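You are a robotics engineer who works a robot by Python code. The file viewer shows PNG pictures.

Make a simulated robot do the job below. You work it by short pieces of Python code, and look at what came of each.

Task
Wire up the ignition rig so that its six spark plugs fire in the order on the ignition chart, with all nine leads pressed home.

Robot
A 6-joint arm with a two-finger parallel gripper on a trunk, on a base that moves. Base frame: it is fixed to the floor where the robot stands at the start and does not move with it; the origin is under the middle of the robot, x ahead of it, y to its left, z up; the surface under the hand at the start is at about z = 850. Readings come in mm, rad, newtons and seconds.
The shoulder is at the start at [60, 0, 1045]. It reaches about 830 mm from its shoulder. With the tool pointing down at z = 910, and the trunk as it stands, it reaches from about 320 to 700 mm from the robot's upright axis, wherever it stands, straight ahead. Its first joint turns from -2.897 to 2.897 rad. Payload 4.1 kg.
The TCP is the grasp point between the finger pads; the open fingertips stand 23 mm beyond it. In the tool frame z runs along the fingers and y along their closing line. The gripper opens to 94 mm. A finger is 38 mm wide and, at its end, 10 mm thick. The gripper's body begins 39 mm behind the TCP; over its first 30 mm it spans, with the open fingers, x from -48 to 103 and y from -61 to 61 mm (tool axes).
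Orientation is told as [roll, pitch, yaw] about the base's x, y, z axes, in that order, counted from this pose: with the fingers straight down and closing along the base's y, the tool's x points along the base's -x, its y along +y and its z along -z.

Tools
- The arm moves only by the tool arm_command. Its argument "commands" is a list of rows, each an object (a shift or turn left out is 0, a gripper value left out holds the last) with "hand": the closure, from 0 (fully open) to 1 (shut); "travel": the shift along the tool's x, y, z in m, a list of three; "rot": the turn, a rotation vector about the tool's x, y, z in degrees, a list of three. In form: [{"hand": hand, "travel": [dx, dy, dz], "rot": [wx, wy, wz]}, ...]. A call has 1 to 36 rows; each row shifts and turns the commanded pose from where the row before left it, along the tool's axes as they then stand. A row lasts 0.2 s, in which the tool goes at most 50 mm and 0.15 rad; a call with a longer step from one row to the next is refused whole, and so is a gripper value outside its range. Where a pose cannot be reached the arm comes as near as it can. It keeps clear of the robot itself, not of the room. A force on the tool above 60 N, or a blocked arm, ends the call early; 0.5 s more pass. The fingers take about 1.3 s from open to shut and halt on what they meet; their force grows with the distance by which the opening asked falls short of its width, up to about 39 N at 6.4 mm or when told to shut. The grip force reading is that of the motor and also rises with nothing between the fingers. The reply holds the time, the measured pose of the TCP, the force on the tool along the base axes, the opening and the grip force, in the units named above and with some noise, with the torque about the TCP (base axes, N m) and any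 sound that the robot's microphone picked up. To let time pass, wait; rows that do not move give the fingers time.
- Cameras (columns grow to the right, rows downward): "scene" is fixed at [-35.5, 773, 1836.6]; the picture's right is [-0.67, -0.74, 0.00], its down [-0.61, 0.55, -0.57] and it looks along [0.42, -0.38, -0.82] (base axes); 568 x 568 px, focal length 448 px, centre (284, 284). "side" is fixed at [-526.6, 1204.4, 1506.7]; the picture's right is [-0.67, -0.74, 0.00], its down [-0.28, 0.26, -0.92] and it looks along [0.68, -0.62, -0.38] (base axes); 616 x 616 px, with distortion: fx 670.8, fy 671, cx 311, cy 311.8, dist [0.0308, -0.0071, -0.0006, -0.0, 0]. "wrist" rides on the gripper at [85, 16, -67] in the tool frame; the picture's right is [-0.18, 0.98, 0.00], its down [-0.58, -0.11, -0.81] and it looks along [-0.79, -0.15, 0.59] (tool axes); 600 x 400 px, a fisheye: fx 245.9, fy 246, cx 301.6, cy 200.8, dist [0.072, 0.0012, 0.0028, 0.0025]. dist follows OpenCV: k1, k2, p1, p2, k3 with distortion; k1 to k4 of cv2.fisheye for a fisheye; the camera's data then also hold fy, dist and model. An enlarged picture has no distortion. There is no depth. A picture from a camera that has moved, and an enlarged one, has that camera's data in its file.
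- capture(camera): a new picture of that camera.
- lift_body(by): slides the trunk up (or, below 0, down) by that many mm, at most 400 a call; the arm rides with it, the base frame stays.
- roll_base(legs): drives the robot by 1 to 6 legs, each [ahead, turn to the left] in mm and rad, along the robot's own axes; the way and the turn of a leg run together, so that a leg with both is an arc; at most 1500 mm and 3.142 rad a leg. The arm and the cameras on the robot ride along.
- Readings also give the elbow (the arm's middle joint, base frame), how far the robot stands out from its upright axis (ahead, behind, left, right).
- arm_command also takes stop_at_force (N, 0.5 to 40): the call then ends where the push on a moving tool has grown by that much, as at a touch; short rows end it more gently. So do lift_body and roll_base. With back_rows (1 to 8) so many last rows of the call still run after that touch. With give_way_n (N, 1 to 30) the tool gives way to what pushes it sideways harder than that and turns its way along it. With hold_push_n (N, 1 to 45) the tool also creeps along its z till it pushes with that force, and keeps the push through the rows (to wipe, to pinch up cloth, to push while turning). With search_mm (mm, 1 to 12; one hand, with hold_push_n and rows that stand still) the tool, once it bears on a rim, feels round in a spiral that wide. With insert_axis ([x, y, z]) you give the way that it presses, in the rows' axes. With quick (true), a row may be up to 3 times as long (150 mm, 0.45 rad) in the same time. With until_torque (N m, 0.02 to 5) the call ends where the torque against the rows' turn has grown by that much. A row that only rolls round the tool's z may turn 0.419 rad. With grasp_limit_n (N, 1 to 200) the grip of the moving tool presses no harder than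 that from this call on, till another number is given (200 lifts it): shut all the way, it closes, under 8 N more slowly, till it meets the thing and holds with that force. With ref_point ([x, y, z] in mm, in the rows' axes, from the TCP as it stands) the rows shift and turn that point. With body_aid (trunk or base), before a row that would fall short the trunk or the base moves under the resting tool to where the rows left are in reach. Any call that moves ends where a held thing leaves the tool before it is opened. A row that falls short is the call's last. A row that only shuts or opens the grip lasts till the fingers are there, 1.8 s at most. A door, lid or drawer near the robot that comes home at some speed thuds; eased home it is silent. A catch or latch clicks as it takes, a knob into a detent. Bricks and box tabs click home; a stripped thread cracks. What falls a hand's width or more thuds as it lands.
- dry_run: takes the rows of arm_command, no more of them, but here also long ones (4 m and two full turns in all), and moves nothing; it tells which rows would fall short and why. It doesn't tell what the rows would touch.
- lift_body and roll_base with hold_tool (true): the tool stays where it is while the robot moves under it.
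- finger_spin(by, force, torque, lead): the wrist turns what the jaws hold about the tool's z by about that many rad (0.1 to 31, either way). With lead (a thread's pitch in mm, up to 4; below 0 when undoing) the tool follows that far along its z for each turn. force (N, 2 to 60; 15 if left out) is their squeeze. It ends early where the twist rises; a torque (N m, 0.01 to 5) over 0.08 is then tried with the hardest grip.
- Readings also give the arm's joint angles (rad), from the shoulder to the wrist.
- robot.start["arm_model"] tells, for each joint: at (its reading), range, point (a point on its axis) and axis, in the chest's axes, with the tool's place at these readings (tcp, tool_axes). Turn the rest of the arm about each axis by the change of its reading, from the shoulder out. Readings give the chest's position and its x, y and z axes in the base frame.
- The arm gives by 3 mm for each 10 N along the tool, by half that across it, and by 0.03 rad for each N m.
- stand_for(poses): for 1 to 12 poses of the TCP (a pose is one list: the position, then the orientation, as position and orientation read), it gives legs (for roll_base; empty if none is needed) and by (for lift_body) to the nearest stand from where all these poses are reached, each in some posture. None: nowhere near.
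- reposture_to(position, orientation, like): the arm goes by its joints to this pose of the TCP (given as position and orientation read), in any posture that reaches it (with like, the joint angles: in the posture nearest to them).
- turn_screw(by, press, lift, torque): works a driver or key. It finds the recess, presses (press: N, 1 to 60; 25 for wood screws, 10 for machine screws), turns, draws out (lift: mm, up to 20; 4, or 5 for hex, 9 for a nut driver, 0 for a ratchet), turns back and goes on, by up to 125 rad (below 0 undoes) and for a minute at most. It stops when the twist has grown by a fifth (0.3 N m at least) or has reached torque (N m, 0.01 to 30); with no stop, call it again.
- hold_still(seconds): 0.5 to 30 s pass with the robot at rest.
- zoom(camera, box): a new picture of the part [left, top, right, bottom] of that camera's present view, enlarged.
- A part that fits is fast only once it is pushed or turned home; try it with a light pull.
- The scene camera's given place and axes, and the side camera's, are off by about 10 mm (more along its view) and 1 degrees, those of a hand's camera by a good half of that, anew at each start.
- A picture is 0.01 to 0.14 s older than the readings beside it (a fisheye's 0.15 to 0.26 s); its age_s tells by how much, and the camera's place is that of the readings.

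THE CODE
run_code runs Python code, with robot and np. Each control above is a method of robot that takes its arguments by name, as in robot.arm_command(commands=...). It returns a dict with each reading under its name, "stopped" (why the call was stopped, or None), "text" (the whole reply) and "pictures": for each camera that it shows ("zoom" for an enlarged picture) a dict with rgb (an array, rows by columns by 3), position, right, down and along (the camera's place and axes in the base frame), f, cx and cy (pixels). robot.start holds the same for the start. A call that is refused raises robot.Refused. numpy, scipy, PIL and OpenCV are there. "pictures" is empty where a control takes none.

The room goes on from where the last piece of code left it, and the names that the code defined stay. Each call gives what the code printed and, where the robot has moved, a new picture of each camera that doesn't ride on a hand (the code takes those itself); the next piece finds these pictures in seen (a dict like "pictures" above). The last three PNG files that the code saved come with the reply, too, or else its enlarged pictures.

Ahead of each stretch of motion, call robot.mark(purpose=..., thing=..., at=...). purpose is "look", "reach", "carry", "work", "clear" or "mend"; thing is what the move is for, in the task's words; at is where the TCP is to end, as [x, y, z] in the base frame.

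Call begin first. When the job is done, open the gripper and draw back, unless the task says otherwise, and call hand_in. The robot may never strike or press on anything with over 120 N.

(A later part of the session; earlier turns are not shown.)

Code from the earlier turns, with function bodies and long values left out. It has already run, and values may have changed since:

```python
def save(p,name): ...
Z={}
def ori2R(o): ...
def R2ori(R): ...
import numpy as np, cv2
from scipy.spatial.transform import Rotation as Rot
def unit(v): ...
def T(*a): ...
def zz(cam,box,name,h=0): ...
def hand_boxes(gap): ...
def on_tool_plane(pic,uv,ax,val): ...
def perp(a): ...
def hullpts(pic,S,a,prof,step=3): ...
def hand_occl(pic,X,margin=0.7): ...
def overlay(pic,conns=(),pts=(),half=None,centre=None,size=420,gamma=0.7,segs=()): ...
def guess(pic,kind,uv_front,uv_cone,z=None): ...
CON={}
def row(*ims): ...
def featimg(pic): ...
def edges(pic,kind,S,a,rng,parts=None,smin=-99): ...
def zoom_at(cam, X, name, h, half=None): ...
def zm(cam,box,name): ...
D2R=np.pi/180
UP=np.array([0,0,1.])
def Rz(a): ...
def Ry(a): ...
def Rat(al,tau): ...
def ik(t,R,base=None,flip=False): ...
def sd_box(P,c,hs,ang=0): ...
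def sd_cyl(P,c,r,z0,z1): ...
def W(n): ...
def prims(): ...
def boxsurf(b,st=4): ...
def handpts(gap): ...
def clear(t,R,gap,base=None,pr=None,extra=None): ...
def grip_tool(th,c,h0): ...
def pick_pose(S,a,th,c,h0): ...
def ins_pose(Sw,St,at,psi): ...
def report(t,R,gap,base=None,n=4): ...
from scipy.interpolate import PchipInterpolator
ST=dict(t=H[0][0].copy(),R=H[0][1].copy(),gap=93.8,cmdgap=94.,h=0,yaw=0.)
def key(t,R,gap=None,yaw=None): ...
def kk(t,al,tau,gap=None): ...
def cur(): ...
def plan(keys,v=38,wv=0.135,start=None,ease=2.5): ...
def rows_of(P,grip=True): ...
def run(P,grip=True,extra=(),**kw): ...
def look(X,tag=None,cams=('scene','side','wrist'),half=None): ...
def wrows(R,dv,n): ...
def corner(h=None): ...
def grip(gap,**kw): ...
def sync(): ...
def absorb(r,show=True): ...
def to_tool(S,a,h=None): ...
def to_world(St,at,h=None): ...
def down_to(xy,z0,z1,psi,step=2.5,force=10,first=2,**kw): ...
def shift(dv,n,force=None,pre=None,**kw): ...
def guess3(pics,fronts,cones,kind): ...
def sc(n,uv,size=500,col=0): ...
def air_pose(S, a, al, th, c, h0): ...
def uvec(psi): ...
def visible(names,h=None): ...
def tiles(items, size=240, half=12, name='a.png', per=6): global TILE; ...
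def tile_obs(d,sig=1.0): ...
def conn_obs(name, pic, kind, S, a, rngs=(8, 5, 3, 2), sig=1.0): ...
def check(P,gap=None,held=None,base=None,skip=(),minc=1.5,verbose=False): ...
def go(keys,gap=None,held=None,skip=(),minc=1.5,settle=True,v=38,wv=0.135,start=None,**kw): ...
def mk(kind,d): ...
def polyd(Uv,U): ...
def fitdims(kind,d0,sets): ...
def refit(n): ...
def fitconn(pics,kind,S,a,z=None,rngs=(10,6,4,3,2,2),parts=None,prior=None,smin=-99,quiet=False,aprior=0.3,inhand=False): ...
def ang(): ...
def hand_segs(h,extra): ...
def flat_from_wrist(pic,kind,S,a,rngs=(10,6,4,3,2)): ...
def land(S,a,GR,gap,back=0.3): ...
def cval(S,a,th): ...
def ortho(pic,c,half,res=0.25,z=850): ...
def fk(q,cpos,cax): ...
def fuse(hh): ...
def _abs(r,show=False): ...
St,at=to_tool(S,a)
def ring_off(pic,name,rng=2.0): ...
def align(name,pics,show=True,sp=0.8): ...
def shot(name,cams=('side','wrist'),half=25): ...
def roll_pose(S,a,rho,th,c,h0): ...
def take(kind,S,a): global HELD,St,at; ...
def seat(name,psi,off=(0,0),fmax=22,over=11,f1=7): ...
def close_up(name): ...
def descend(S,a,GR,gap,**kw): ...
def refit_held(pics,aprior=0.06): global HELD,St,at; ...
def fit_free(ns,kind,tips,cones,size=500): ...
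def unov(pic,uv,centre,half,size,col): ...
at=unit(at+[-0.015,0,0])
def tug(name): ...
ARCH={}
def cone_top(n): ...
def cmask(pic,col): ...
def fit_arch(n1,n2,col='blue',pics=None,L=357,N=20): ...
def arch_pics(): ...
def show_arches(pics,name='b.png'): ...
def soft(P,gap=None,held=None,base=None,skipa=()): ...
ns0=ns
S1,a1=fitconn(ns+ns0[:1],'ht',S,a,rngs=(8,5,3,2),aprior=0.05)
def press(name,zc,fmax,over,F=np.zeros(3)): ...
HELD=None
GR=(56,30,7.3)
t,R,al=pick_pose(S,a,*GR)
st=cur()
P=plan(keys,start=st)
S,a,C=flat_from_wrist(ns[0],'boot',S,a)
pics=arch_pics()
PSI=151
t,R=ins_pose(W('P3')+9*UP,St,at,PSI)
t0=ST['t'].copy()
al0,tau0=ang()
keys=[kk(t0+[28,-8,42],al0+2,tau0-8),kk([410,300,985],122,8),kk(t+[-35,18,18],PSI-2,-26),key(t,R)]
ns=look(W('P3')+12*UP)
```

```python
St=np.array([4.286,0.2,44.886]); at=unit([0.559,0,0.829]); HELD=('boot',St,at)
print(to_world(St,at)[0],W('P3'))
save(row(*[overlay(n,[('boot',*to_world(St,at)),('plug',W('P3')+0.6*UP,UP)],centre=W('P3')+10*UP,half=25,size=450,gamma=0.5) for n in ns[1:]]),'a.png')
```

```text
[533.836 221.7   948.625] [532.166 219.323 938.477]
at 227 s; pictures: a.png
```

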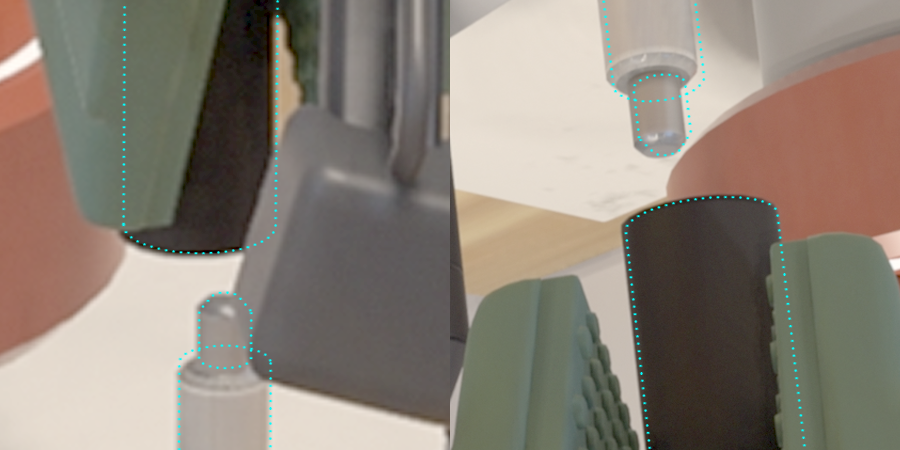

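```python
def close_up(name):
    h=ST['h']; b=name[0]=='P' and name!='PLUS'; c=W(name)+(-24 if b else 3)*UP
    ns=look(c,cams=('scene','side')); zoom_at('wrist',c,'wz%d'%h,h,50 if b else 35); ns.append('wz%d'%h)
    save(row(*[overlay(n,centre=c,half=18 if b else 13,size=300,gamma=0.55) for n in ns]),'a.png')
ok=seat('P3',PSI,off=(-0.2,-0.3),fmax=24,over=10); close_up('P3')
```

```text
h 104 t 228.7 pos [513.7 228.8 969.7] rd [ 1.   0.  -0.4] ori [ -0.3  -33.87 -28.95] F [-0.8, 1.3, 1.3] M [0.06, 0.02, 0.0] gap 16.3 stop stopped in row 8: the force on the tool changed by as much as was asked; the commanded pose now lies on the row's line, as far along as the tool got {'stopped in row 8': "the force on the tool changed by as much as was asked; the commanded pose now lies on the row's line, as far along as the tool got"}
   err [ 0.7 -0.5 11.8] [-0.16  0.23 -0.12]
   S [532.5 218.3 930. ]
DID NOT ENTER
at 229 s; pictures: scene, side, a.png
```

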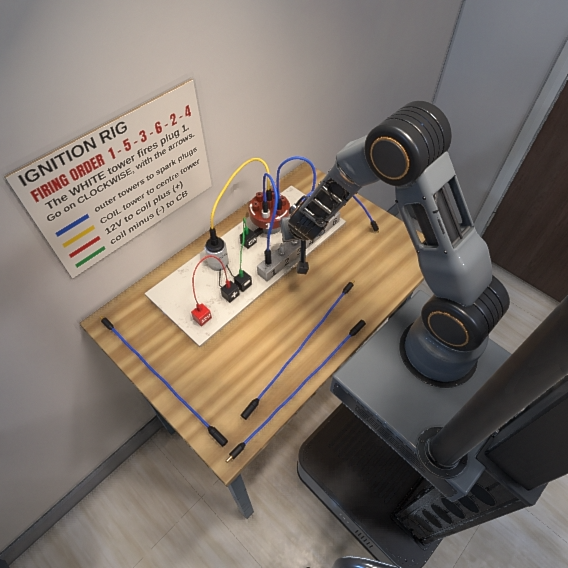

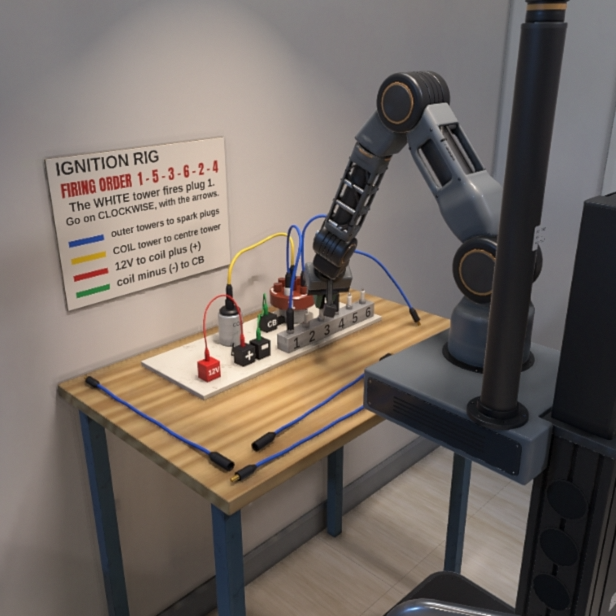

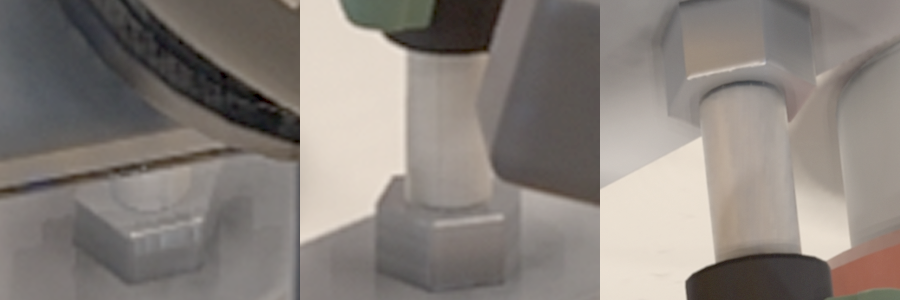

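```python
r=shift([0,0,-11.5],5,force=9,pre=[-0.5,0.8,0]); z=to_world(St,at)[0][2]
if z<923: ok=press('P3',z,24,10,np.array(r['wrist_force']))
close_up('P3')
```

```text
h 105 t 230.3 pos [513.5 228.9 958.9] rd [ 1.2  0.7 -0.6] ori [ -0.18 -34.05 -29.  ] F [1.7, 1.4, 2.8] M [0.04, -0.09, 0.05] gap 16.3 stop None {}
   S [532.4 218.5 919.4]
h 106 t 232.7 pos [512.8 230.2 948. ] rd [ 0.4 -0.3 -0.1] ori [ -0.29 -35.09 -29.22] F [-1.1, -1.1, 25.0] M [-0.24, -0.25, -0.01] gap 16.3 stop None {'heard': 'snap'}
   S [532.2 219.3 908.9] seat z target 909.3
at 233 s; pictures: scene, side, a.png
```

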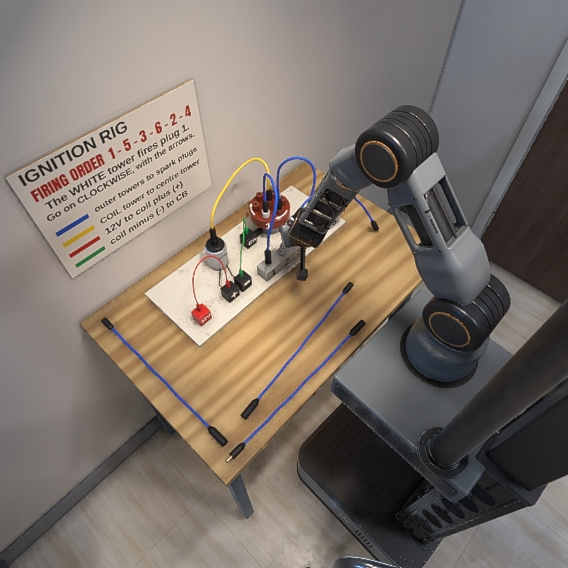

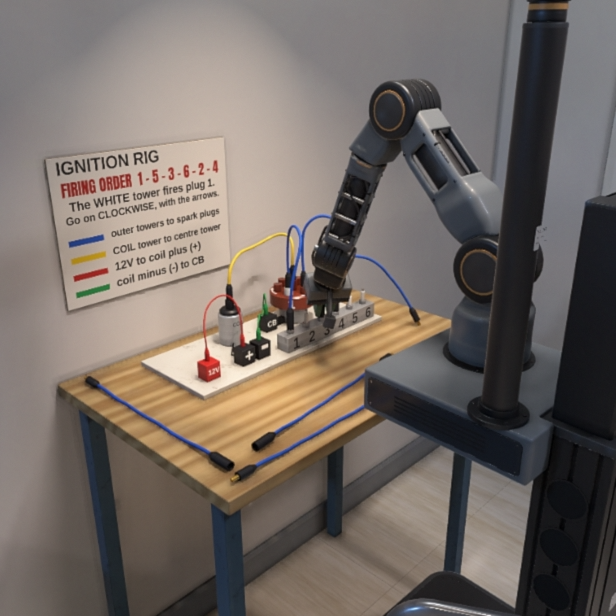

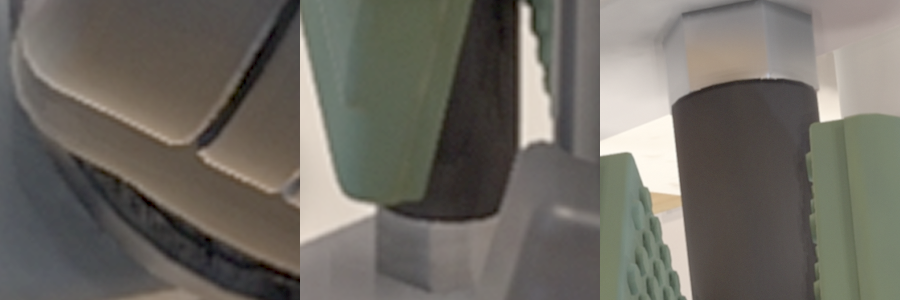

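```python
tug('P3'); HELD=None
robot.mark(purpose='clear',thing='boot on spark plug 3',at=[float(x) for x in ST['t']+35*uvec(PSI)+15*UP])
grip(26)
X=np.array([445,-40,875.]); ns=look(X,'e',cams=('scene','side'),half=35)
save(row(*[overlay(n,[],size=500) for n in ns]),'a.png')
ARCH.pop(('COIL','TC')); Pp=fit_arch('COIL','TC','yellow',pics+['w103']); print(Pp[::2].round(0))
save(row(overlay('w103',pts=Pp,size=400),*[overlay(p,pts=Pp,size=400) for p in pics]),'b.png')
```

```text
h 107 t 234.0 pos [513.7 229.1 948.5] rd [ 1.  -0.4 -0.2] ori [ -0.35 -33.84 -29.01] F [2.4, -1.2, -3.1] M [0.01, -0.06, -0.02] gap 16.3 stop None {'mean force': [2.67, -2.0, -4.44]}
   rose 0.0
h 108 t 235.2 pos [513.4 229.  948.1] rd [ 1.1 -0.2  0.1] ori [ -0.38 -33.92 -29.02] F [-1.1, 0.5, 0.3] M [0.01, 0.02, 0.03] gap 26.2 stop None {'mean force': [0.25, -0.24, -0.35]}
('COIL', 'TC') apex [ 701.  194. 1064.]
[[ 643.  398. 1003.]
 [ 647.  389. 1036.]
 [ 660.  363. 1056.]
 [ 677.  332. 1059.]
 [ 695.  303. 1055.]
 [ 713.  272. 1051.]
 [ 722.  238. 1055.]
 [ 714.  206. 1063.]
 [ 685.  188. 1059.]
 [ 660.  195. 1035.]
 [ 652.  203. 1002.]]
at 235 s; pictures: scene, side, a.png, b.png
```

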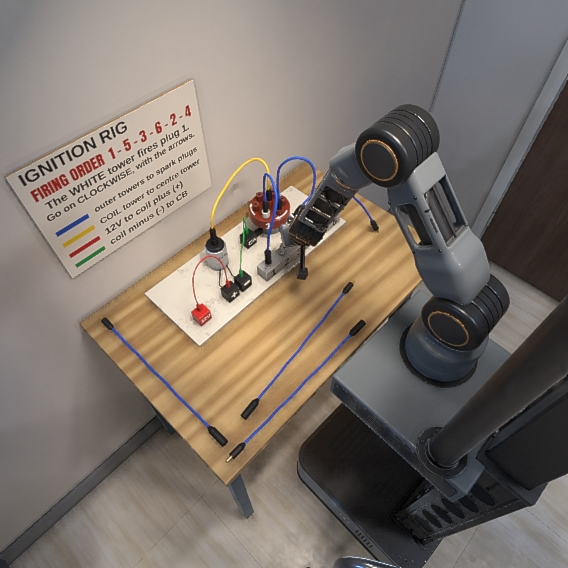

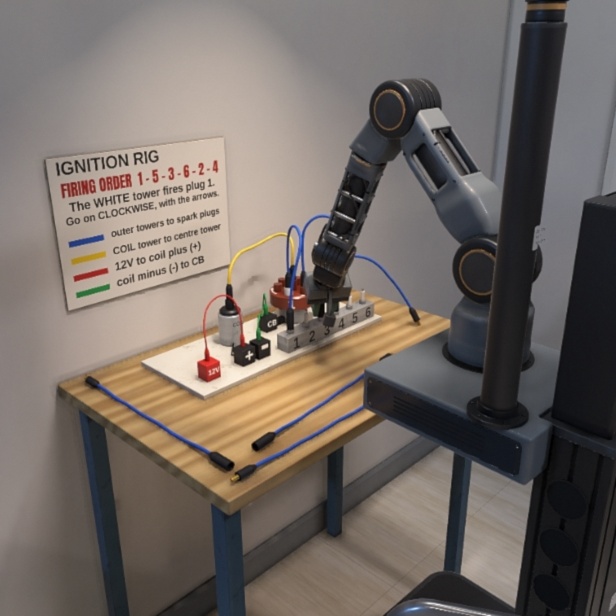

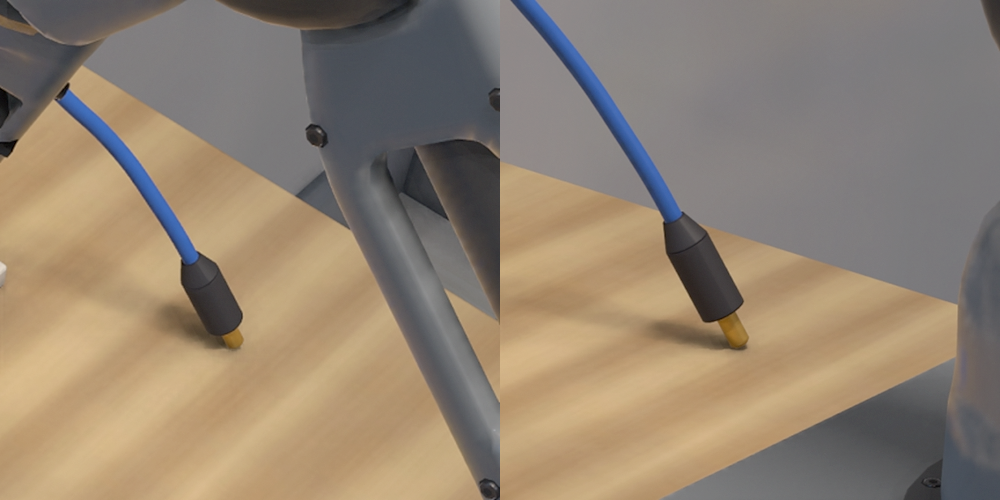

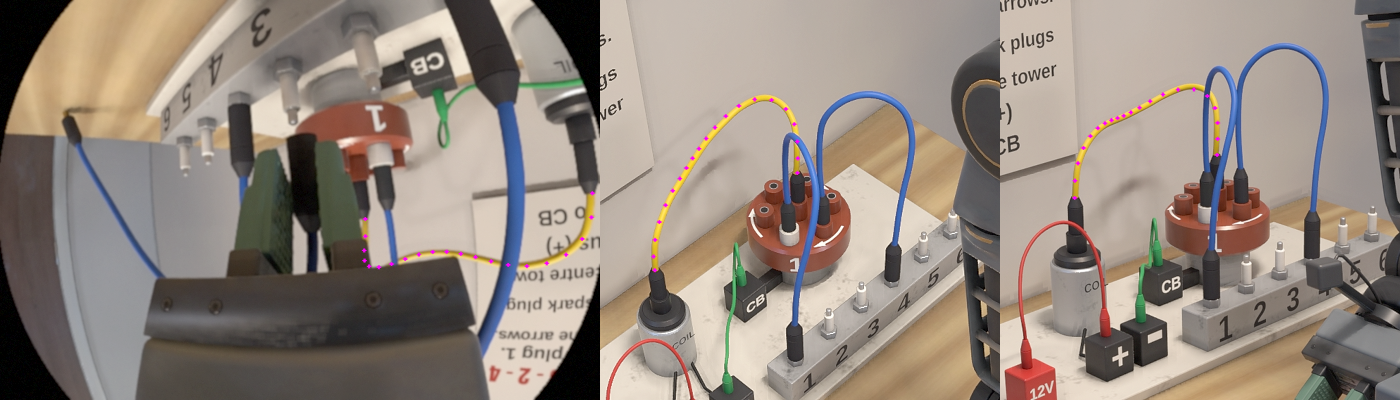

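```python
S,a=fit_free(ns,'ht',[(236,346),(740,346)],[(190,257),(673,216)])
GR=(55,24.5,10)
for al in(200,215,230,245):
    t,R,U=air_pose(S,a,al,*GR); report(t,R,34,n=2); print('   ',np.degrees(R2ori(R)).round(0))
for psi in(236,244,252,260):
    t2,R2=ins_pose(W('T3'),*grip_tool(*GR),psi); report(t2,R2,22)
```

```text
len 52.8
ht S [434.1 -13.1 863.2] a [-0.385 -0.3   -0.873] az 217.9 n [84, 132] med 0.29 
 t [430.  -8. 900.] d 420 q [ 38.  42. 113.   3.  13. -59.] [(20.6, 'finger', 'table'), (69.1, 'finger', 'board')]
    [-10.  -7.  21.]
 t [433. -13. 901.] d 450 q [ 40.  45. 106.  11.  27. -83.] [(25.0, 'finger', 'table'), (69.3, 'finger', 'board')]
    [-2. -6. 35.]
 t [437. -17. 900.] d 485 q [ 41.  49.  97.  10.  41. -96.] [(22.4, 'finger', 'table'), (62.9, 'finger', 'board')]
    [ 7. -6. 49.]
 t [441. -20. 899.] d 520 q [  40.   54.   87.    7.   55. -107.] [(17.7, 'finger', 'table'), (56.6, 'finger', 'board')]
    [14. -9. 63.]
 t [679. 190. 990.] d 577 q [ 17.  56.  69.  44.  51. -98.] [(-1.6, 'finger', 'c_TC'), (-1.5, 'finger', 'TC'), (7.3, 'finger', 'T6'), (10.6, 'finger', 'T3')]
 t [682. 189. 990.] d 593 q [  18.   60.   62.   41.   58. -102.] [(1.4, 'finger', 'TC'), (1.4, 'finger', 'c_TC'), (9.7, 'finger', 'T6'), (10.6, 'finger', 'T3')]
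 t [684. 188. 990.] d 610 q [  18.   64.   55.   39.   66. -105.] [(3.7, 'finger', 'c_TC'), (3.8, 'finger', 'TC'), (7.4, 'finger', 'T6'), (10.6, 'finger', 'T3')]
 t [687. 187. 990.] d 627 q [  18.   68.   45.   37.   74. -108.] [(5.4, 'finger', 'c_TC'), (5.7, 'finger', 'T6'), (6.0, 'finger', 'TC'), (10.6, 'finger', 'T3')]
at 235 s; pictures: none, as the robot has not moved
```

```python
AL=228; t,R,U=air_pose(S,a,AL,*GR); t0=ST['t'].copy(); al0,tau0=ang()
robot.mark(purpose='reach',thing='pin end of the blue lead from spark plug 3',at=[float(x) for x in t])
keys=[kk(t0+34*uvec(al0)+22*UP,al0,tau0+10,30),kk([415,190,1005],180,8,36),kk([372,20,975],218,6),key(t+34*U+12*UP,R,36)]
soft(plan(keys)); r=go(keys,skip=[('finger','c_P3')])
ns0=ns; ns=look(S-10*a,'e',cams=('side','wrist'),half=55)
S1,a1=fitconn(ns+ns0[:1],'ht',S,a,rngs=(8,5,3,2),aprior=0.05); print((S1-S).round(1))
save(row(*[overlay(n,[('ht',S1,a1)],size=360,centre=S-10*a,half=36) for n in ns]),'a.png')
```

```text
soft: P1T1-rail:19@2 P4T4-finger:30@0 P1T1-neck:33@1 P4T4-motor:44@0 P1T1-finger:45@2 P4T4-rail:48@0 P1T1-wrist:50@0
rows 17 d 357..478 j6 15..44 |j5| 112 |j7| 141 step [ 5.  7.  9. 41.  7. 42.] finger-c_P3:3.8@0 finger-P3:7.0@0 finger-P2:12.0@0 finger-row:18.2@0 finger-c_P4:18.4@0 finger-P4:21.6@0
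Traceback (most recent call last):
  File "code106", line 5, in <module>
    soft(plan(keys)); r=go(keys,skip=[('finger','c_P3')])
                        ~~^^^^^^^^^^^^^^^^^^^^^^^^^^^^^^^
  File "code36", line 21, in go
    assert check(P,gap=gap,held=held,skip=skip,minc=minc),'check failed'
           ~~~~~^^^^^^^^^^^^^^^^^^^^^^^^^^^^^^^^^^^^^^^^^
AssertionError: check failed
at 235 s; pictures: none, as the robot has not moved
```

```python
keys=[kk(t0+28*uvec(al0)+20*UP,al0,tau0+14,30),kk([462,240,1000],156,2,34),kk([400,150,1000],188,14,36),kk([372,20,975],218,6),key(t+34*U+12*UP,R,36)]
soft(plan(keys,wv=0.11)); r=go(keys,skip=[('finger','c_P3')],wv=0.11)
ns0=ns; ns=look(S-10*a,'e',cams=('side','wrist'),half=55)
S1,a1=fitconn(ns+ns0[:1],'ht',S,a,rngs=(8,5,3,2),aprior=0.05); print((S1-S).round(1))
save(row(*[overlay(n,[('ht',S1,a1)],size=360,centre=S-10*a,half=36) for n in ns]),'a.png')
```

```text
soft: P1T1-rail:19@3 P4T4-finger:30@0 P1T1-neck:33@3 P4T4-motor:44@0 P1T1-finger:46@3 P4T4-rail:48@0 P1T1-wrist:50@0
rows 22 d 368..478 j6 14..49 |j5| 112 |j7| 141 step [ 5.  6.  8. 34.  7. 34.] finger-c_P3:3.8@0 finger-P3:7.0@0 finger-P2:12.0@0 finger-row:18.2@0 finger-c_P4:18.4@0 finger-P4:21.6@0
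Traceback (most recent call last):
  File "code107", line 3, in <module>
    soft(plan(keys,wv=0.11)); r=go(keys,skip=[('finger','c_P3')],wv=0.11)
                                ~~^^^^^^^^^^^^^^^^^^^^^^^^^^^^^^^^^^^^^^^
  File "code36", line 21, in go
    assert check(P,gap=gap,held=held,skip=skip,minc=minc),'check failed'
           ~~~~~^^^^^^^^^^^^^^^^^^^^^^^^^^^^^^^^^^^^^^^^^
AssertionError: check failed
at 235 s; pictures: none, as the robot has not moved
```

```python
def plan(keys,v=38,wv=0.135,start=None,ease=2.5,qv=17):
    K=np.array([cur() if start is None else start]+list(keys))
    for i in range(1,len(K)):
        if np.isnan(K[i,6]): K[i,6]=K[i-1,6]
    u=np.r_[0,np.cumsum([max(np.linalg.norm(K[i,:3]-K[i+1,:3])/v,np.linalg.norm(K[i,3:6]-K[i+1,3:6])/wv,1e-3) for i in range(len(K)-1)])]
    f=PchipInterpolator(u,K,axis=0); uu=np.linspace(0,u[-1],200); Q=f(uu); Rs=[ori2R(q[3:6]) for q in Q]; J=[ik(q[:3],R)[0] for q,R in zip(Q,Rs)]
    cs=[max(np.linalg.norm(Q[i,:3]-Q[i+1,:3])/v,np.linalg.norm(Rot.from_matrix(Rs[i].T@Rs[i+1]).as_rotvec())/wv,1e-6,0 if J[i] is None or J[i+1] is None else min(np.abs(J[i]-J[i+1]).max()/(qv*D2R),1)) for i in range(199)]
    c=np.r_[0,np.cumsum(cs)]; n=max(1,int(np.ceil(c[-1]+ease*min(1,c[-1]/1.5)*0.8)))
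    while True:
        i=np.arange(n)+0.5; sp=np.minimum(1,np.minimum(i,n-i)/ease+0.05); s=np.cumsum(sp); s*=c[-1]/s[-1]
        if np.diff(np.r_[0,s]).max()<=1.03: break
        n+=1
    return np.vstack([K[0],f(np.interp(s,c,uu))])
r=go(keys,skip=[('finger','c_P3')])
ns0=ns; ns=look(S-10*a,'e',cams=('side','wrist'),half=55)
S1,a1=fitconn(ns+ns0[:1],'ht',S,a,rngs=(8,5,3,2),aprior=0.05); print((S1-S).round(1))
save(row(*[overlay(n,[('ht',S1,a1)],size=360,centre=S-10*a,half=36) for n in ns]),'a.png')
```

```text
rows 21 d 368..478 j6 14..49 |j5| 112 |j7| 141 step [ 6.  7.  9. 17.  9. 17.] finger-c_P3:3.8@0 finger-P3:7.0@0 finger-P2:11.4@3 finger-row:18.2@0 finger-c_P4:18.4@0 finger-P4:21.6@0
h 109 t 239.9 pos [418.3 -38.9 933.3] rd [1.1 0.2 0.2] ori [ 5.22 -6.32 47.76] F [0.2, -0.3, -0.6] M [-0.01, 0.02, 0.01] gap 35.4 stop None {'mean force': [0.33, -0.18, 0.48]}
   err [0.8 0.5 4.6] [-0.23 -0.34  0.33]
ht S [434.1 -12.2 864.7] a [-0.396 -0.291 -0.871] az 216.4 n [81, 282, 85] med 0.25 
[0.  0.9 1.6]
at 240 s; pictures: scene, side, a.png
```

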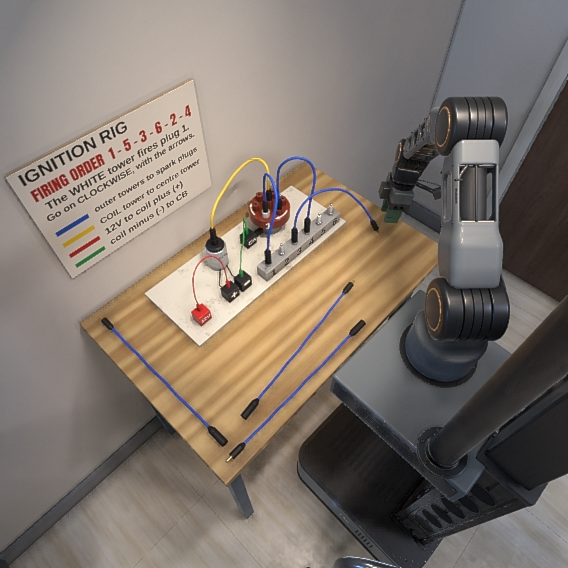

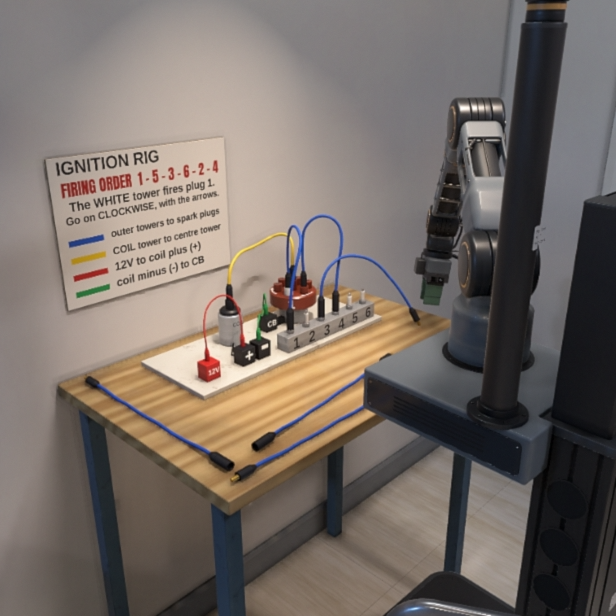

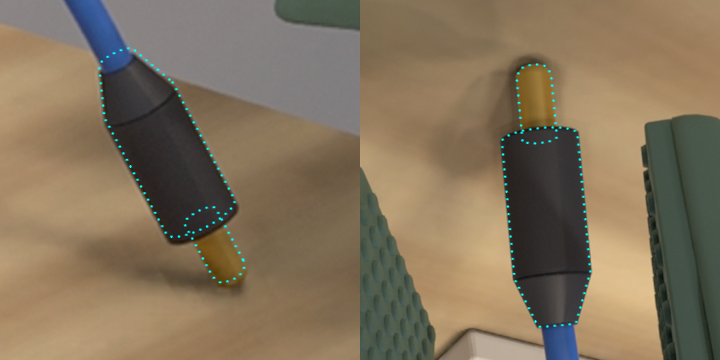

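```python
import inspect
print(S,a,S1,a1,AL,GR,cur(),ang())
```

```text
[434.078 -13.126 863.154] [-0.385 -0.3   -0.873] [434.079 -12.24  864.72 ] [-0.396 -0.291 -0.871] 228 (55, 24.5, 10) [418.279 -38.888 933.337   0.091  -0.11    0.833  36.   ] (np.float64(227.76925376852654), np.float64(-6.3152540885684365))
at 240 s; pictures: none, as the robot has not moved
```

```python
S=(S+S1)/2; a=unit(a+a1); t,R,U=air_pose(S,a,AL,*GR)
robot.mark(purpose='reach',thing='free end of the lead from plug 3',at=[float(x) for x in t])
r=go([key(t,R,30)],v=14,skip=[('finger','table')],stop_at_force=6)
take('ht',S,a); print(St,at,ang(),ST['t'])
ns=look(S,'g',half=40); save(row(*[overlay(n,[('ht',)+tuple(to_world(St,at))],size=400) for n in ns]),'a.png')
```

```text
rows 6 d 476..482 j6 40..43 |j5| 10 |j7| 97 step [1. 1. 0. 0. 1. 1.] finger-table:23.8@6 finger-board:63.9@6 motor-row:80.4@6 rail-table:81.9@6 finger-row:83.2@6 motor-P6:88.3@6
h 110 t 242.8 pos [435.6 -15.8 899.7] rd [0.8 0.1 0.7] ori [ 6.37 -6.2  47.22] F [-0.3, -0.3, 0.7] M [0.0, 0.01, 0.02] gap 30.2 stop None {'mean force': [-0.1, -0.04, 0.29]}
   err [-0.8  0.2 -1.5] [ 0.18  0.23 -0.09]
h 111 t 243.8 pos [435.6 -15.8 899.6] rd [0.8 0.1 0.7] ori [ 6.37 -6.2  47.22] F [-0.7, 0.7, 0.2] M [0.02, 0.02, 0.01] gap 14.5 stop None {'mean force': [0.06, -0.22, -0.28]}
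[ 2.659  0.    35.83 ] [0.573 0.    0.819] (np.float64(227.18704948408617), np.float64(-6.199783891443923)) [435.633 -15.77  899.64 ]
at 244 s; pictures: scene, side, a.png
```

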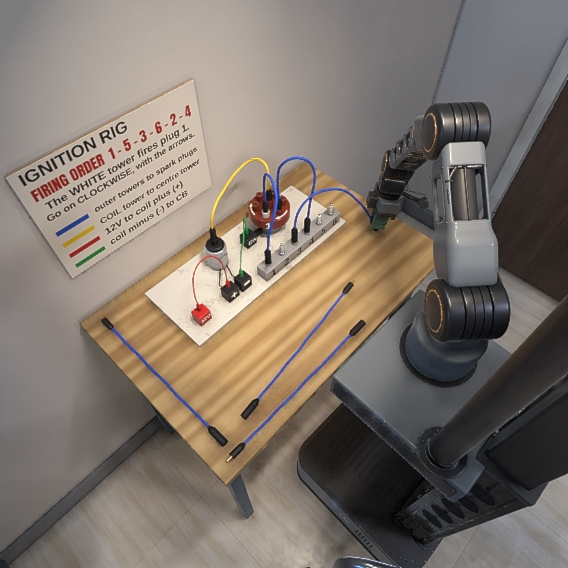

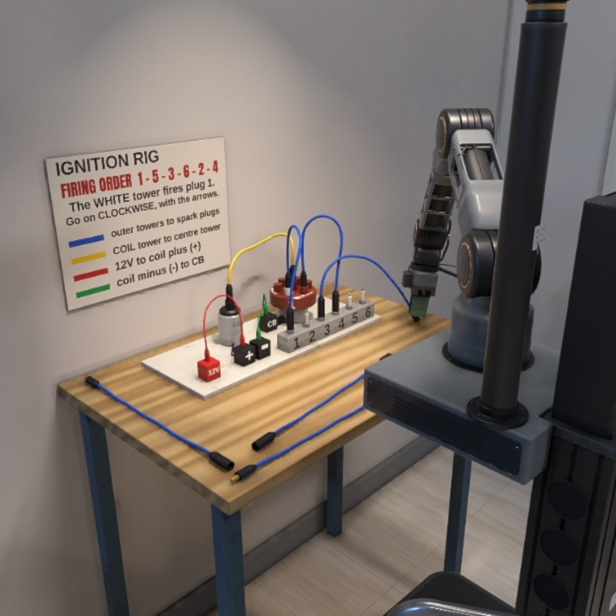

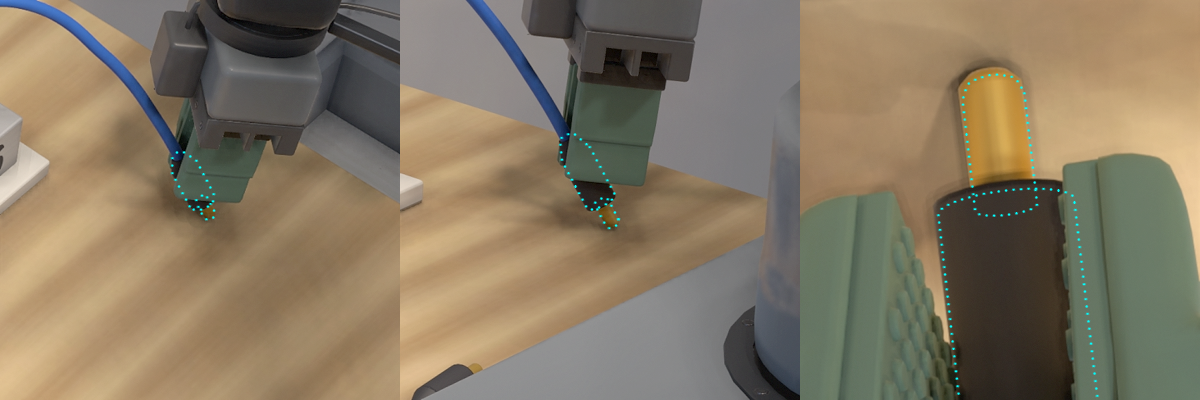

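```python
pics=arch_pics()
for k_ in ARCH: print(k_,ARCH[k_][::2].round(0).tolist())
PSI=254
th,Rh=ins_pose(W('T3')+21.5*UP,St,at,PSI); print(th.round(1),np.degrees(key(th,Rh,0)[3:6]).round(1)); report(th,Rh,14.6); report(ins_pose(W('T3'),St,at,PSI)[0],Rh,22)
print(cone_top('P3'))
keys=[kk([425,5,935],228,-8),kk([410,95,1020],230,-18),kk([490,175,1140],236,-30),kk([560,205,1160],240,-35),kk([625,195,1157],244,-35),kk([668,140,1100],250,-35),kk([674,140,1040],254,-35),key(th,Rh,14.6)]
P=plan(keys,v=38); print(check(P,gap=14.6,held=HELD,skip=[('held','table')],verbose=True)); soft(P,14.6,HELD)
for p in P[::2]:
    R=ori2R(p[3:6]); c=p[:3]+R@(St-40*at); print(c.round(0),np.linalg.norm(c-cone_top('P3')).round(0))
save(row(*[overlay(n,[],size=600) for n in pics]),'a.png')
```

```text
('P4', 'T4') [[536.0, 170.0, 961.0], [534.0, 167.0, 997.0], [532.0, 162.0, 1032.0], [532.0, 155.0, 1067.0], [541.0, 151.0, 1101.0], [566.0, 158.0, 1125.0], [596.0, 174.0, 1125.0], [616.0, 190.0, 1100.0], [621.0, 198.0, 1066.0], [617.0, 200.0, 1031.0], [614.0, 200.0, 995.0]]
('V12', 'PLUS') [[532.0, 536.0, 928.0], [537.0, 537.0, 961.0], [545.0, 528.0, 992.0], [546.0, 503.0, 1013.0], [543.0, 471.0, 1015.0], [541.0, 447.0, 994.0], [540.0, 441.0, 961.0], [539.0, 441.0, 928.0]]
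('P1', 'T1') [[525.0, 319.0, 961.0], [521.0, 318.0, 996.0], [516.0, 314.0, 1031.0], [517.0, 308.0, 1066.0], [535.0, 304.0, 1097.0], [561.0, 290.0, 1115.0], [588.0, 267.0, 1115.0], [611.0, 248.0, 1097.0], [625.0, 238.0, 1066.0], [630.0, 234.0, 1031.0], [631.0, 234.0, 995.0]]
('COIL', 'TC') [[643.0, 398.0, 1003.0], [647.0, 389.0, 1036.0], [660.0, 363.0, 1056.0], [677.0, 332.0, 1059.0], [695.0, 303.0, 1055.0], [713.0, 272.0, 1051.0], [722.0, 238.0, 1055.0], [714.0, 206.0, 1063.0], [685.0, 188.0, 1059.0], [660.0, 195.0, 1035.0], [652.0, 203.0, 1002.0]]
[ 684.8  188.  1010.2] [ -0. -35.  74.]
 t [ 685.  188. 1010.] d 614 q [  18.   63.   53.   38.   69. -105.] [(11.0, 'finger', 'c_TC'), (18.2, 'finger', 'TC'), (23.5, 'finger', 'T6'), (25.4, 'finger', 'T3')]
 t [685. 188. 989.] d 614 q [  18.   65.   52.   38.   68. -106.] [(4.2, 'finger', 'TC'), (4.2, 'finger', 'c_TC'), (6.3, 'finger', 'T6'), (9.3, 'finger', 'T3')]
[532.166 219.323 960.977]
[[ 436.  -16.  900.   41.   49.   98.   10.   40.  -94.]
 [ 433.  -12.  908.   41.   46.  101.   11.   38.  -95.]
 [ 427.   -0.  928.   40.   41.  107.   14.   33.  -98.]
 [ 420.   24.  956.   39.   34.  113.   18.   33. -100.]
 [ 415.   51.  980.   38.   29.  118.   23.   35. -103.]
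 [ 411.   79. 1004.   36.   23.  122.   28.   36. -106.]
 [ 411.  104. 1031.   34.   18.  124.   31.   39. -107.]
 [ 421.  123. 1061.   32.   14.  124.   32.   44. -105.]
 [ 438.  140. 1090.   30.   12.  121.   33.   48. -103.]
 [ 460.  156. 1116.   27.   11.  117.   35.   52. -101.]
 [ 485.  172. 1137.   25.   13.  112.   36.   55.  -99.]
 [ 515.  190. 1151.   22.   15.  106.   39.   57.  -98.]
 [ 548.  204. 1159.   20.   20.   99.   40.   59.  -98.]
 [ 585.  203. 1160.   19.   27.   89.   39.   62.  -96.]
 [ 621.  196. 1157.   18.   34.   77.   38.   67.  -95.]
 [ 646.  174. 1144.   20.   42.   67.   37.   71.  -96.]
 [ 661.  149. 1121.   22.   49.   58.   36.   75.  -98.]
 [ 670.  140. 1087.   22.   55.   53.   36.   76. -102.]
 [ 673.  140. 1050.   22.   60.   51.   36.   75. -105.]
 [ 679.  157. 1021.   21.   63.   51.   37.   72. -106.]
 [ 683.  179. 1012.   19.   63.   52.   38.   70. -105.]
 [ 685.  188. 1010.   18.   63.   53.   38.   69. -105.]]
rows 21 d 367..618 j6 33..76 |j5| 40 |j7| 107 step [ 3.  8. 12.  5.  5.  4.] held-table:0.5@0 held-T3:7.0@21 finger-c_TC:11.0@21 held-T6:18.0@19 finger-TC:18.2@21 held-c_TC:21.8@20
True
   soft: COILTC-finger:-3@21 COILTC-rail:2@21 COILTC-motor:4@21 P4T4-rail:13@21 P4T4-finger:15@13 COILTC-held:16@19 P4T4-held:19@14
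[449.  -1. 899.] 243.0
[441.  15. 927.] 226.0
[428.  67. 981.] 186.0
[ 424.  119. 1035.] 165.0
[ 450.  156. 1095.] 170.0
[ 496.  188. 1145.] 190.0
[ 557.  219. 1168.] 209.0
[ 629.  213. 1167.] 227.0
[ 668.  166. 1130.] 223.0
[ 678.  158. 1059.] 186.0
[ 688.  197. 1022.] 169.0
at 244 s; pictures: a.png
```

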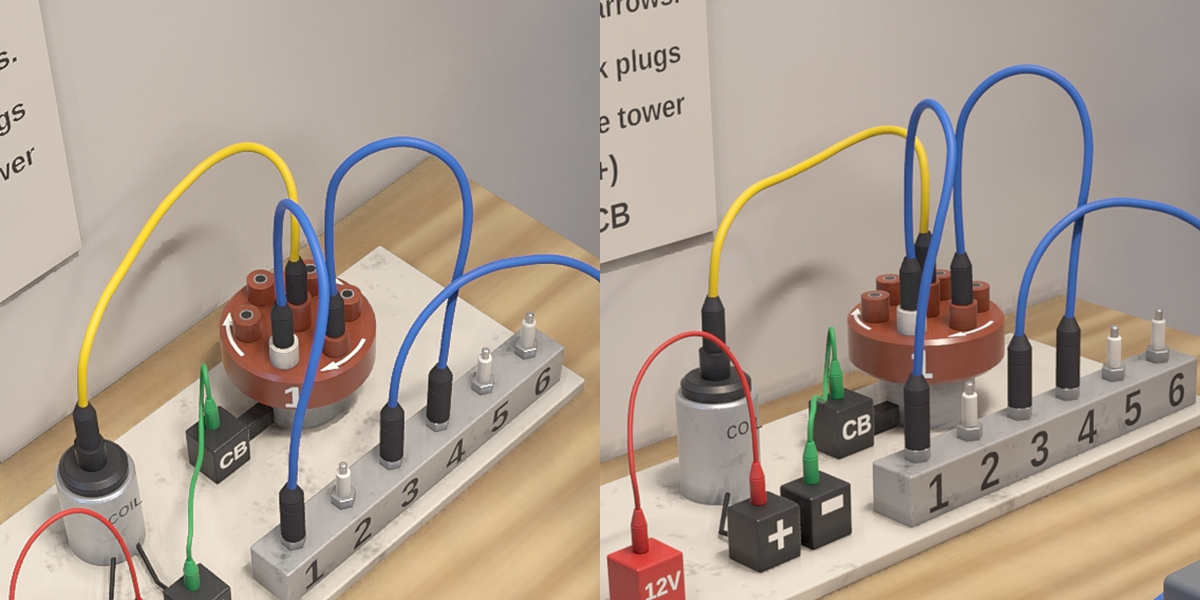

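```python
robot.mark(purpose='carry',thing='free end of the lead from plug 3 to its tower',at=[float(x) for x in th])
r=go([kk([425,5,935],228,-8),kk([410,95,1020],230,-18),kk([490,175,1140],236,-30),kk([560,205,1160],240,-35),kk([635,192,1155],245,-35)],gap=14.6,held=HELD,skip=[('held','table')],v=36)
h=ST['h']; zz('scene',[190,80,390,280],'sa%d'%h,h); zz('side',[195,140,415,360],'da%d'%h,h)
save(row(*[overlay(n,[],size=600) for n in ['sa%d'%h,'da%d'%h]]),'a.png')
```

```text
rows 16 d 368..568 j6 33..69 |j5| 40 |j7| 107 step [ 3.  7. 11.  5.  5.  3.] held-table:0.5@0 finger-table:23.0@0 finger-board:65.2@0 held-board:72.3@0 motor-row:79.7@0 rail-table:80.1@0
h 112 t 247.5 pos [ 635.5  194.  1155.2] rd [1.2 0.2 1.1] ori [  0.2  -34.88  64.96] F [0.5, 0.2, -0.6] M [-0.04, -0.05, 0.0] gap 14.5 stop None {'mean force': [-0.3, -0.63, -0.36]}
   err [0.5 2.  0.2] [-0.04  0.2   0.08]
at 248 s; pictures: scene, side, a.png
```

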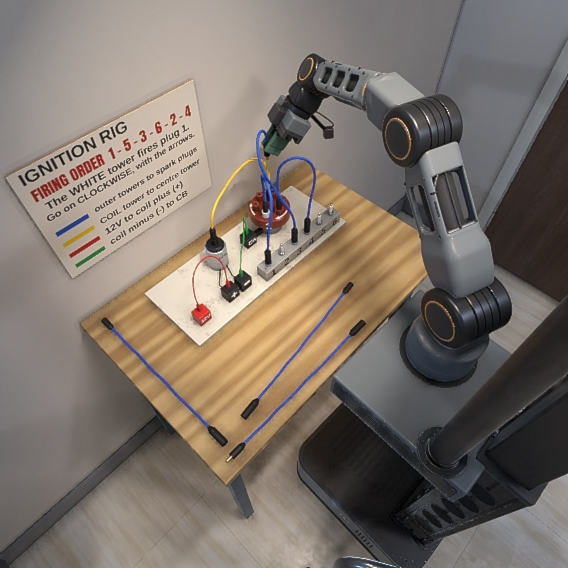

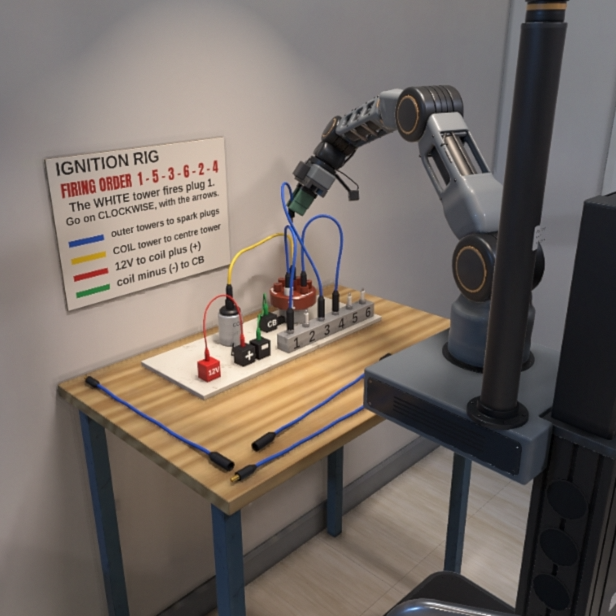

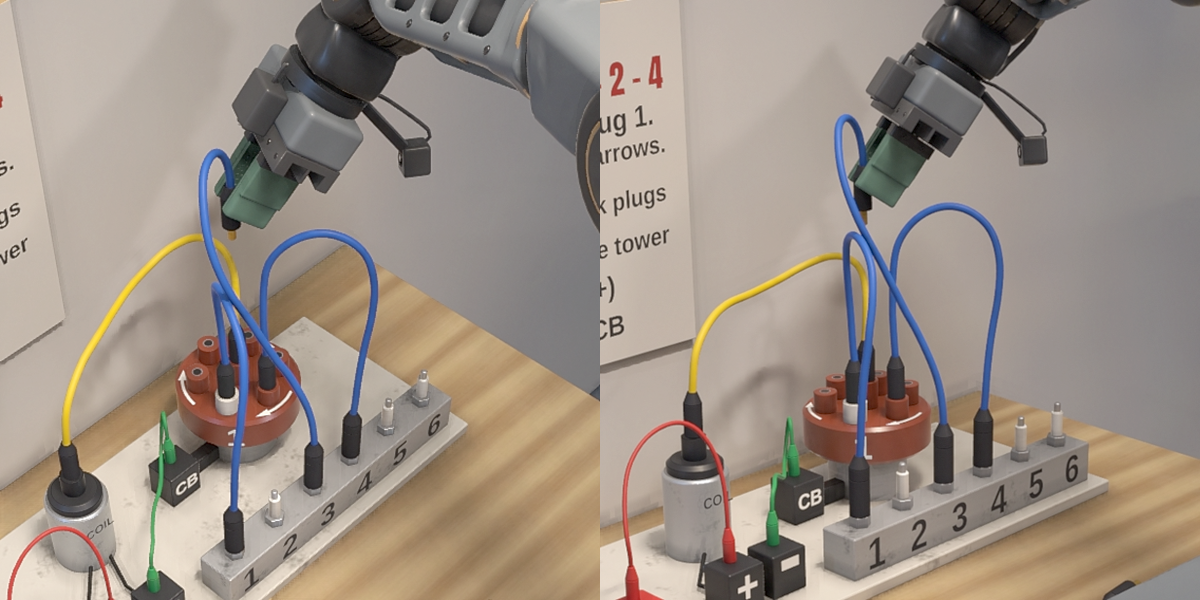

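```python
ns=look(to_world(St,at)[0],'f',half=40); refit_held(ns); print(St,at)
save(row(*[overlay(n,[('ht',)+tuple(to_world(St,at))],size=400) for n in ns]),'a.png')
```

```text
ht S [ 643.8  211.1 1123.4] a [-0.025  0.    -1.   ] az 178.9 n [64, 68, 191] med 0.25 ('tool', array([ 2.634, -0.369, 36.994]), array([0.58 , 0.02 , 0.814]))
was [ 2.66  0.   35.83] [0.573 0.    0.819]
[ 2.634  0.    36.994] [0.58  0.    0.815]
at 248 s; pictures: a.png
```

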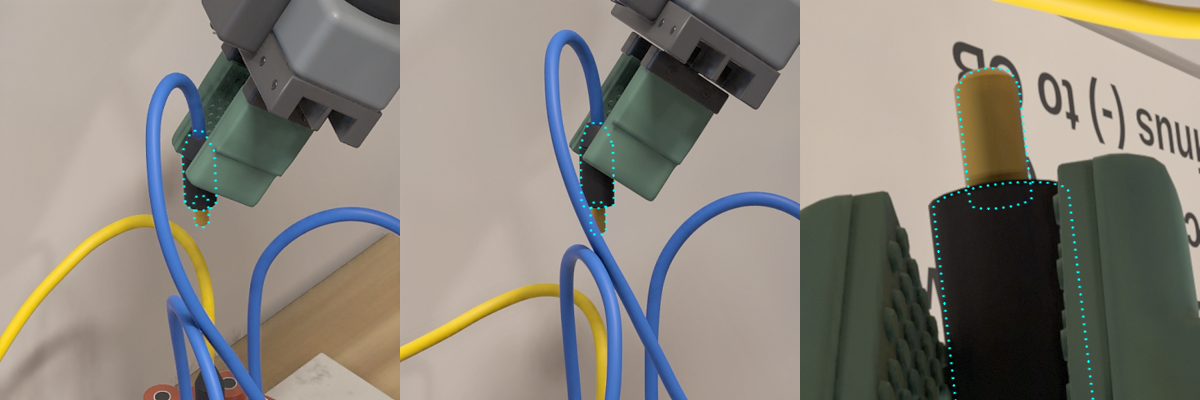

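```python
th,Rh=ins_pose(W('T3')+21.5*UP,St,at,PSI)
keys=[kk([664,155,1120],249,-35),kk([676,143,1075],252,-35),kk([678,143,1035],254,-35),kk([682,165,1017],254,-35),key(th,Rh,14.6)]
P=plan(keys,v=22); print(check(P,gap=14.6,held=HELD)); soft(P,14.6,HELD)
r=go(keys,gap=14.6,held=HELD,v=22)
ns=look(W('T3')+10*UP); d=align('T3',ns)
save(row(*[overlay(n,[],size=600) for n in arch_pics()]),'b.png')
```

```text
rows 12 d 568..621 j6 69..76 |j5| 38 |j7| 105 step [2. 4. 5. 1. 2. 2.] held-T3:7.0@12 finger-c_TC:11.0@12 held-T6:14.5@10 finger-TC:19.0@12 held-c_TC:22.6@11 held-TC:23.8@11
True
   soft: COILTC-finger:-2@12 COILTC-rail:4@12 COILTC-motor:5@12 COILTC-held:12@5 P4T4-rail:13@12 P4T4-finger:17@2 P4T4-held:25@1
rows 12 d 568..621 j6 69..76 |j5| 38 |j7| 105 step [2. 4. 5. 1. 2. 2.] held-T3:7.0@12 finger-c_TC:11.0@12 held-T6:14.5@10 finger-TC:19.0@12 held-c_TC:22.6@11 held-TC:23.8@11
h 113 t 251.3 pos [ 685.6  185.4 1012. ] rd [1.7 0.6 0.7] ori [ -0.1  -35.43  73.76] F [0.5, -1.1, 0.5] M [0.03, 0.07, 0.03] gap 14.9 stop None {'mean force': [0.53, -0.73, 0.24]}
   err [ 1.1 -1.7  1.1] [-0.05 -0.07 -0.3 ]
sc113 hole mm [-0.15 -0.25] tip mm [1.25 2.18]
si113 hole mm [-0.2 -0.1] tip mm [-0.62  0.03]
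wr113 hole mm [0.3  0.05] tip mm [-0.61 -2.65]
hole_eff - W [-0.18  0.82  2.21]  move [-1.47  2.55 -6.84]
at 252 s; pictures: scene, side, a.png, b.png
```

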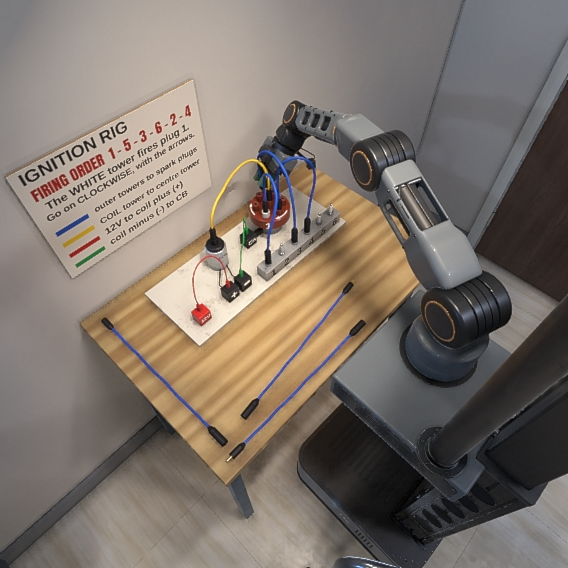

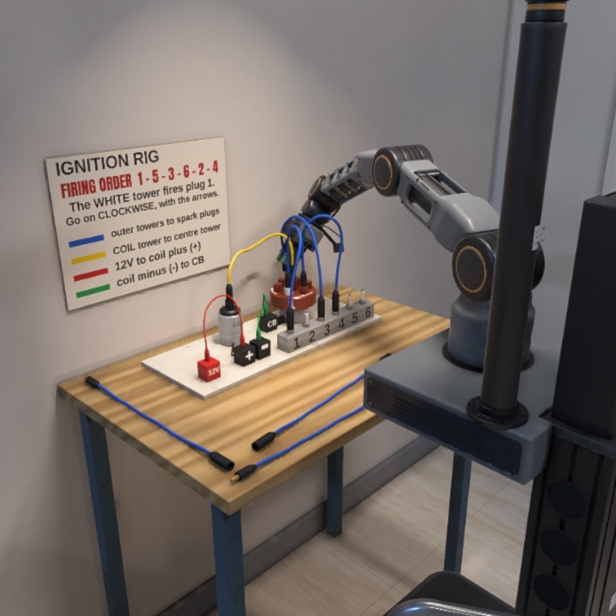

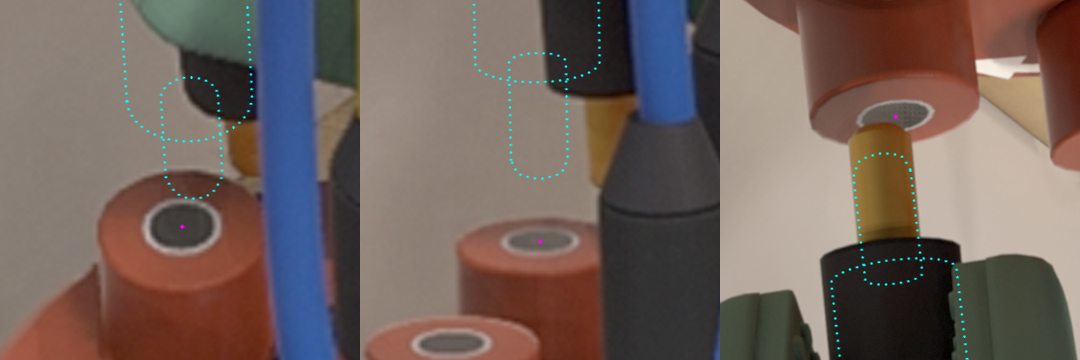

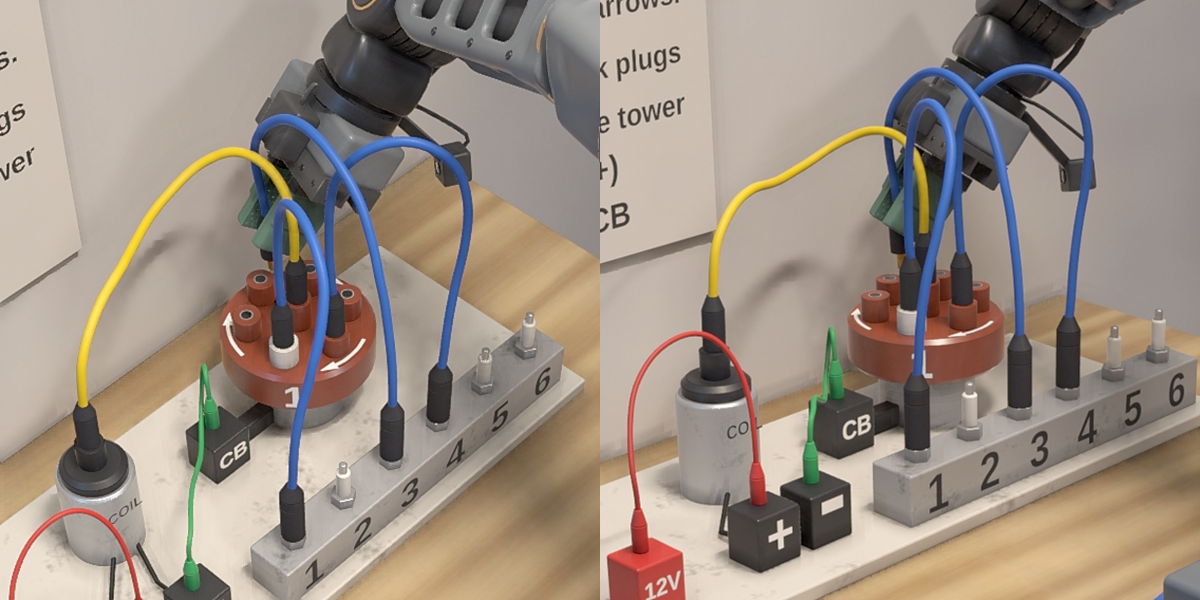

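```python
ns=look(W('T3')+45*UP,'f',half=65)
save(row(*[overlay(n,[('ht',)+tuple(to_world(St,at))],size=600,gamma=0.6) for n in ns[:2]]),'a.png')
p=robot.capture(camera='wrist')['pictures']['wrist']; 
save(overlay(ns[2],[('ht',)+tuple(to_world(St,at))],size=700,gamma=0.6),'b.png')
from PIL import Image
Image.fromarray(p['rgb']).resize((1200,800)).save('c.png')
```

```text
at 252 s; pictures: a.png, b.png, c.png
```

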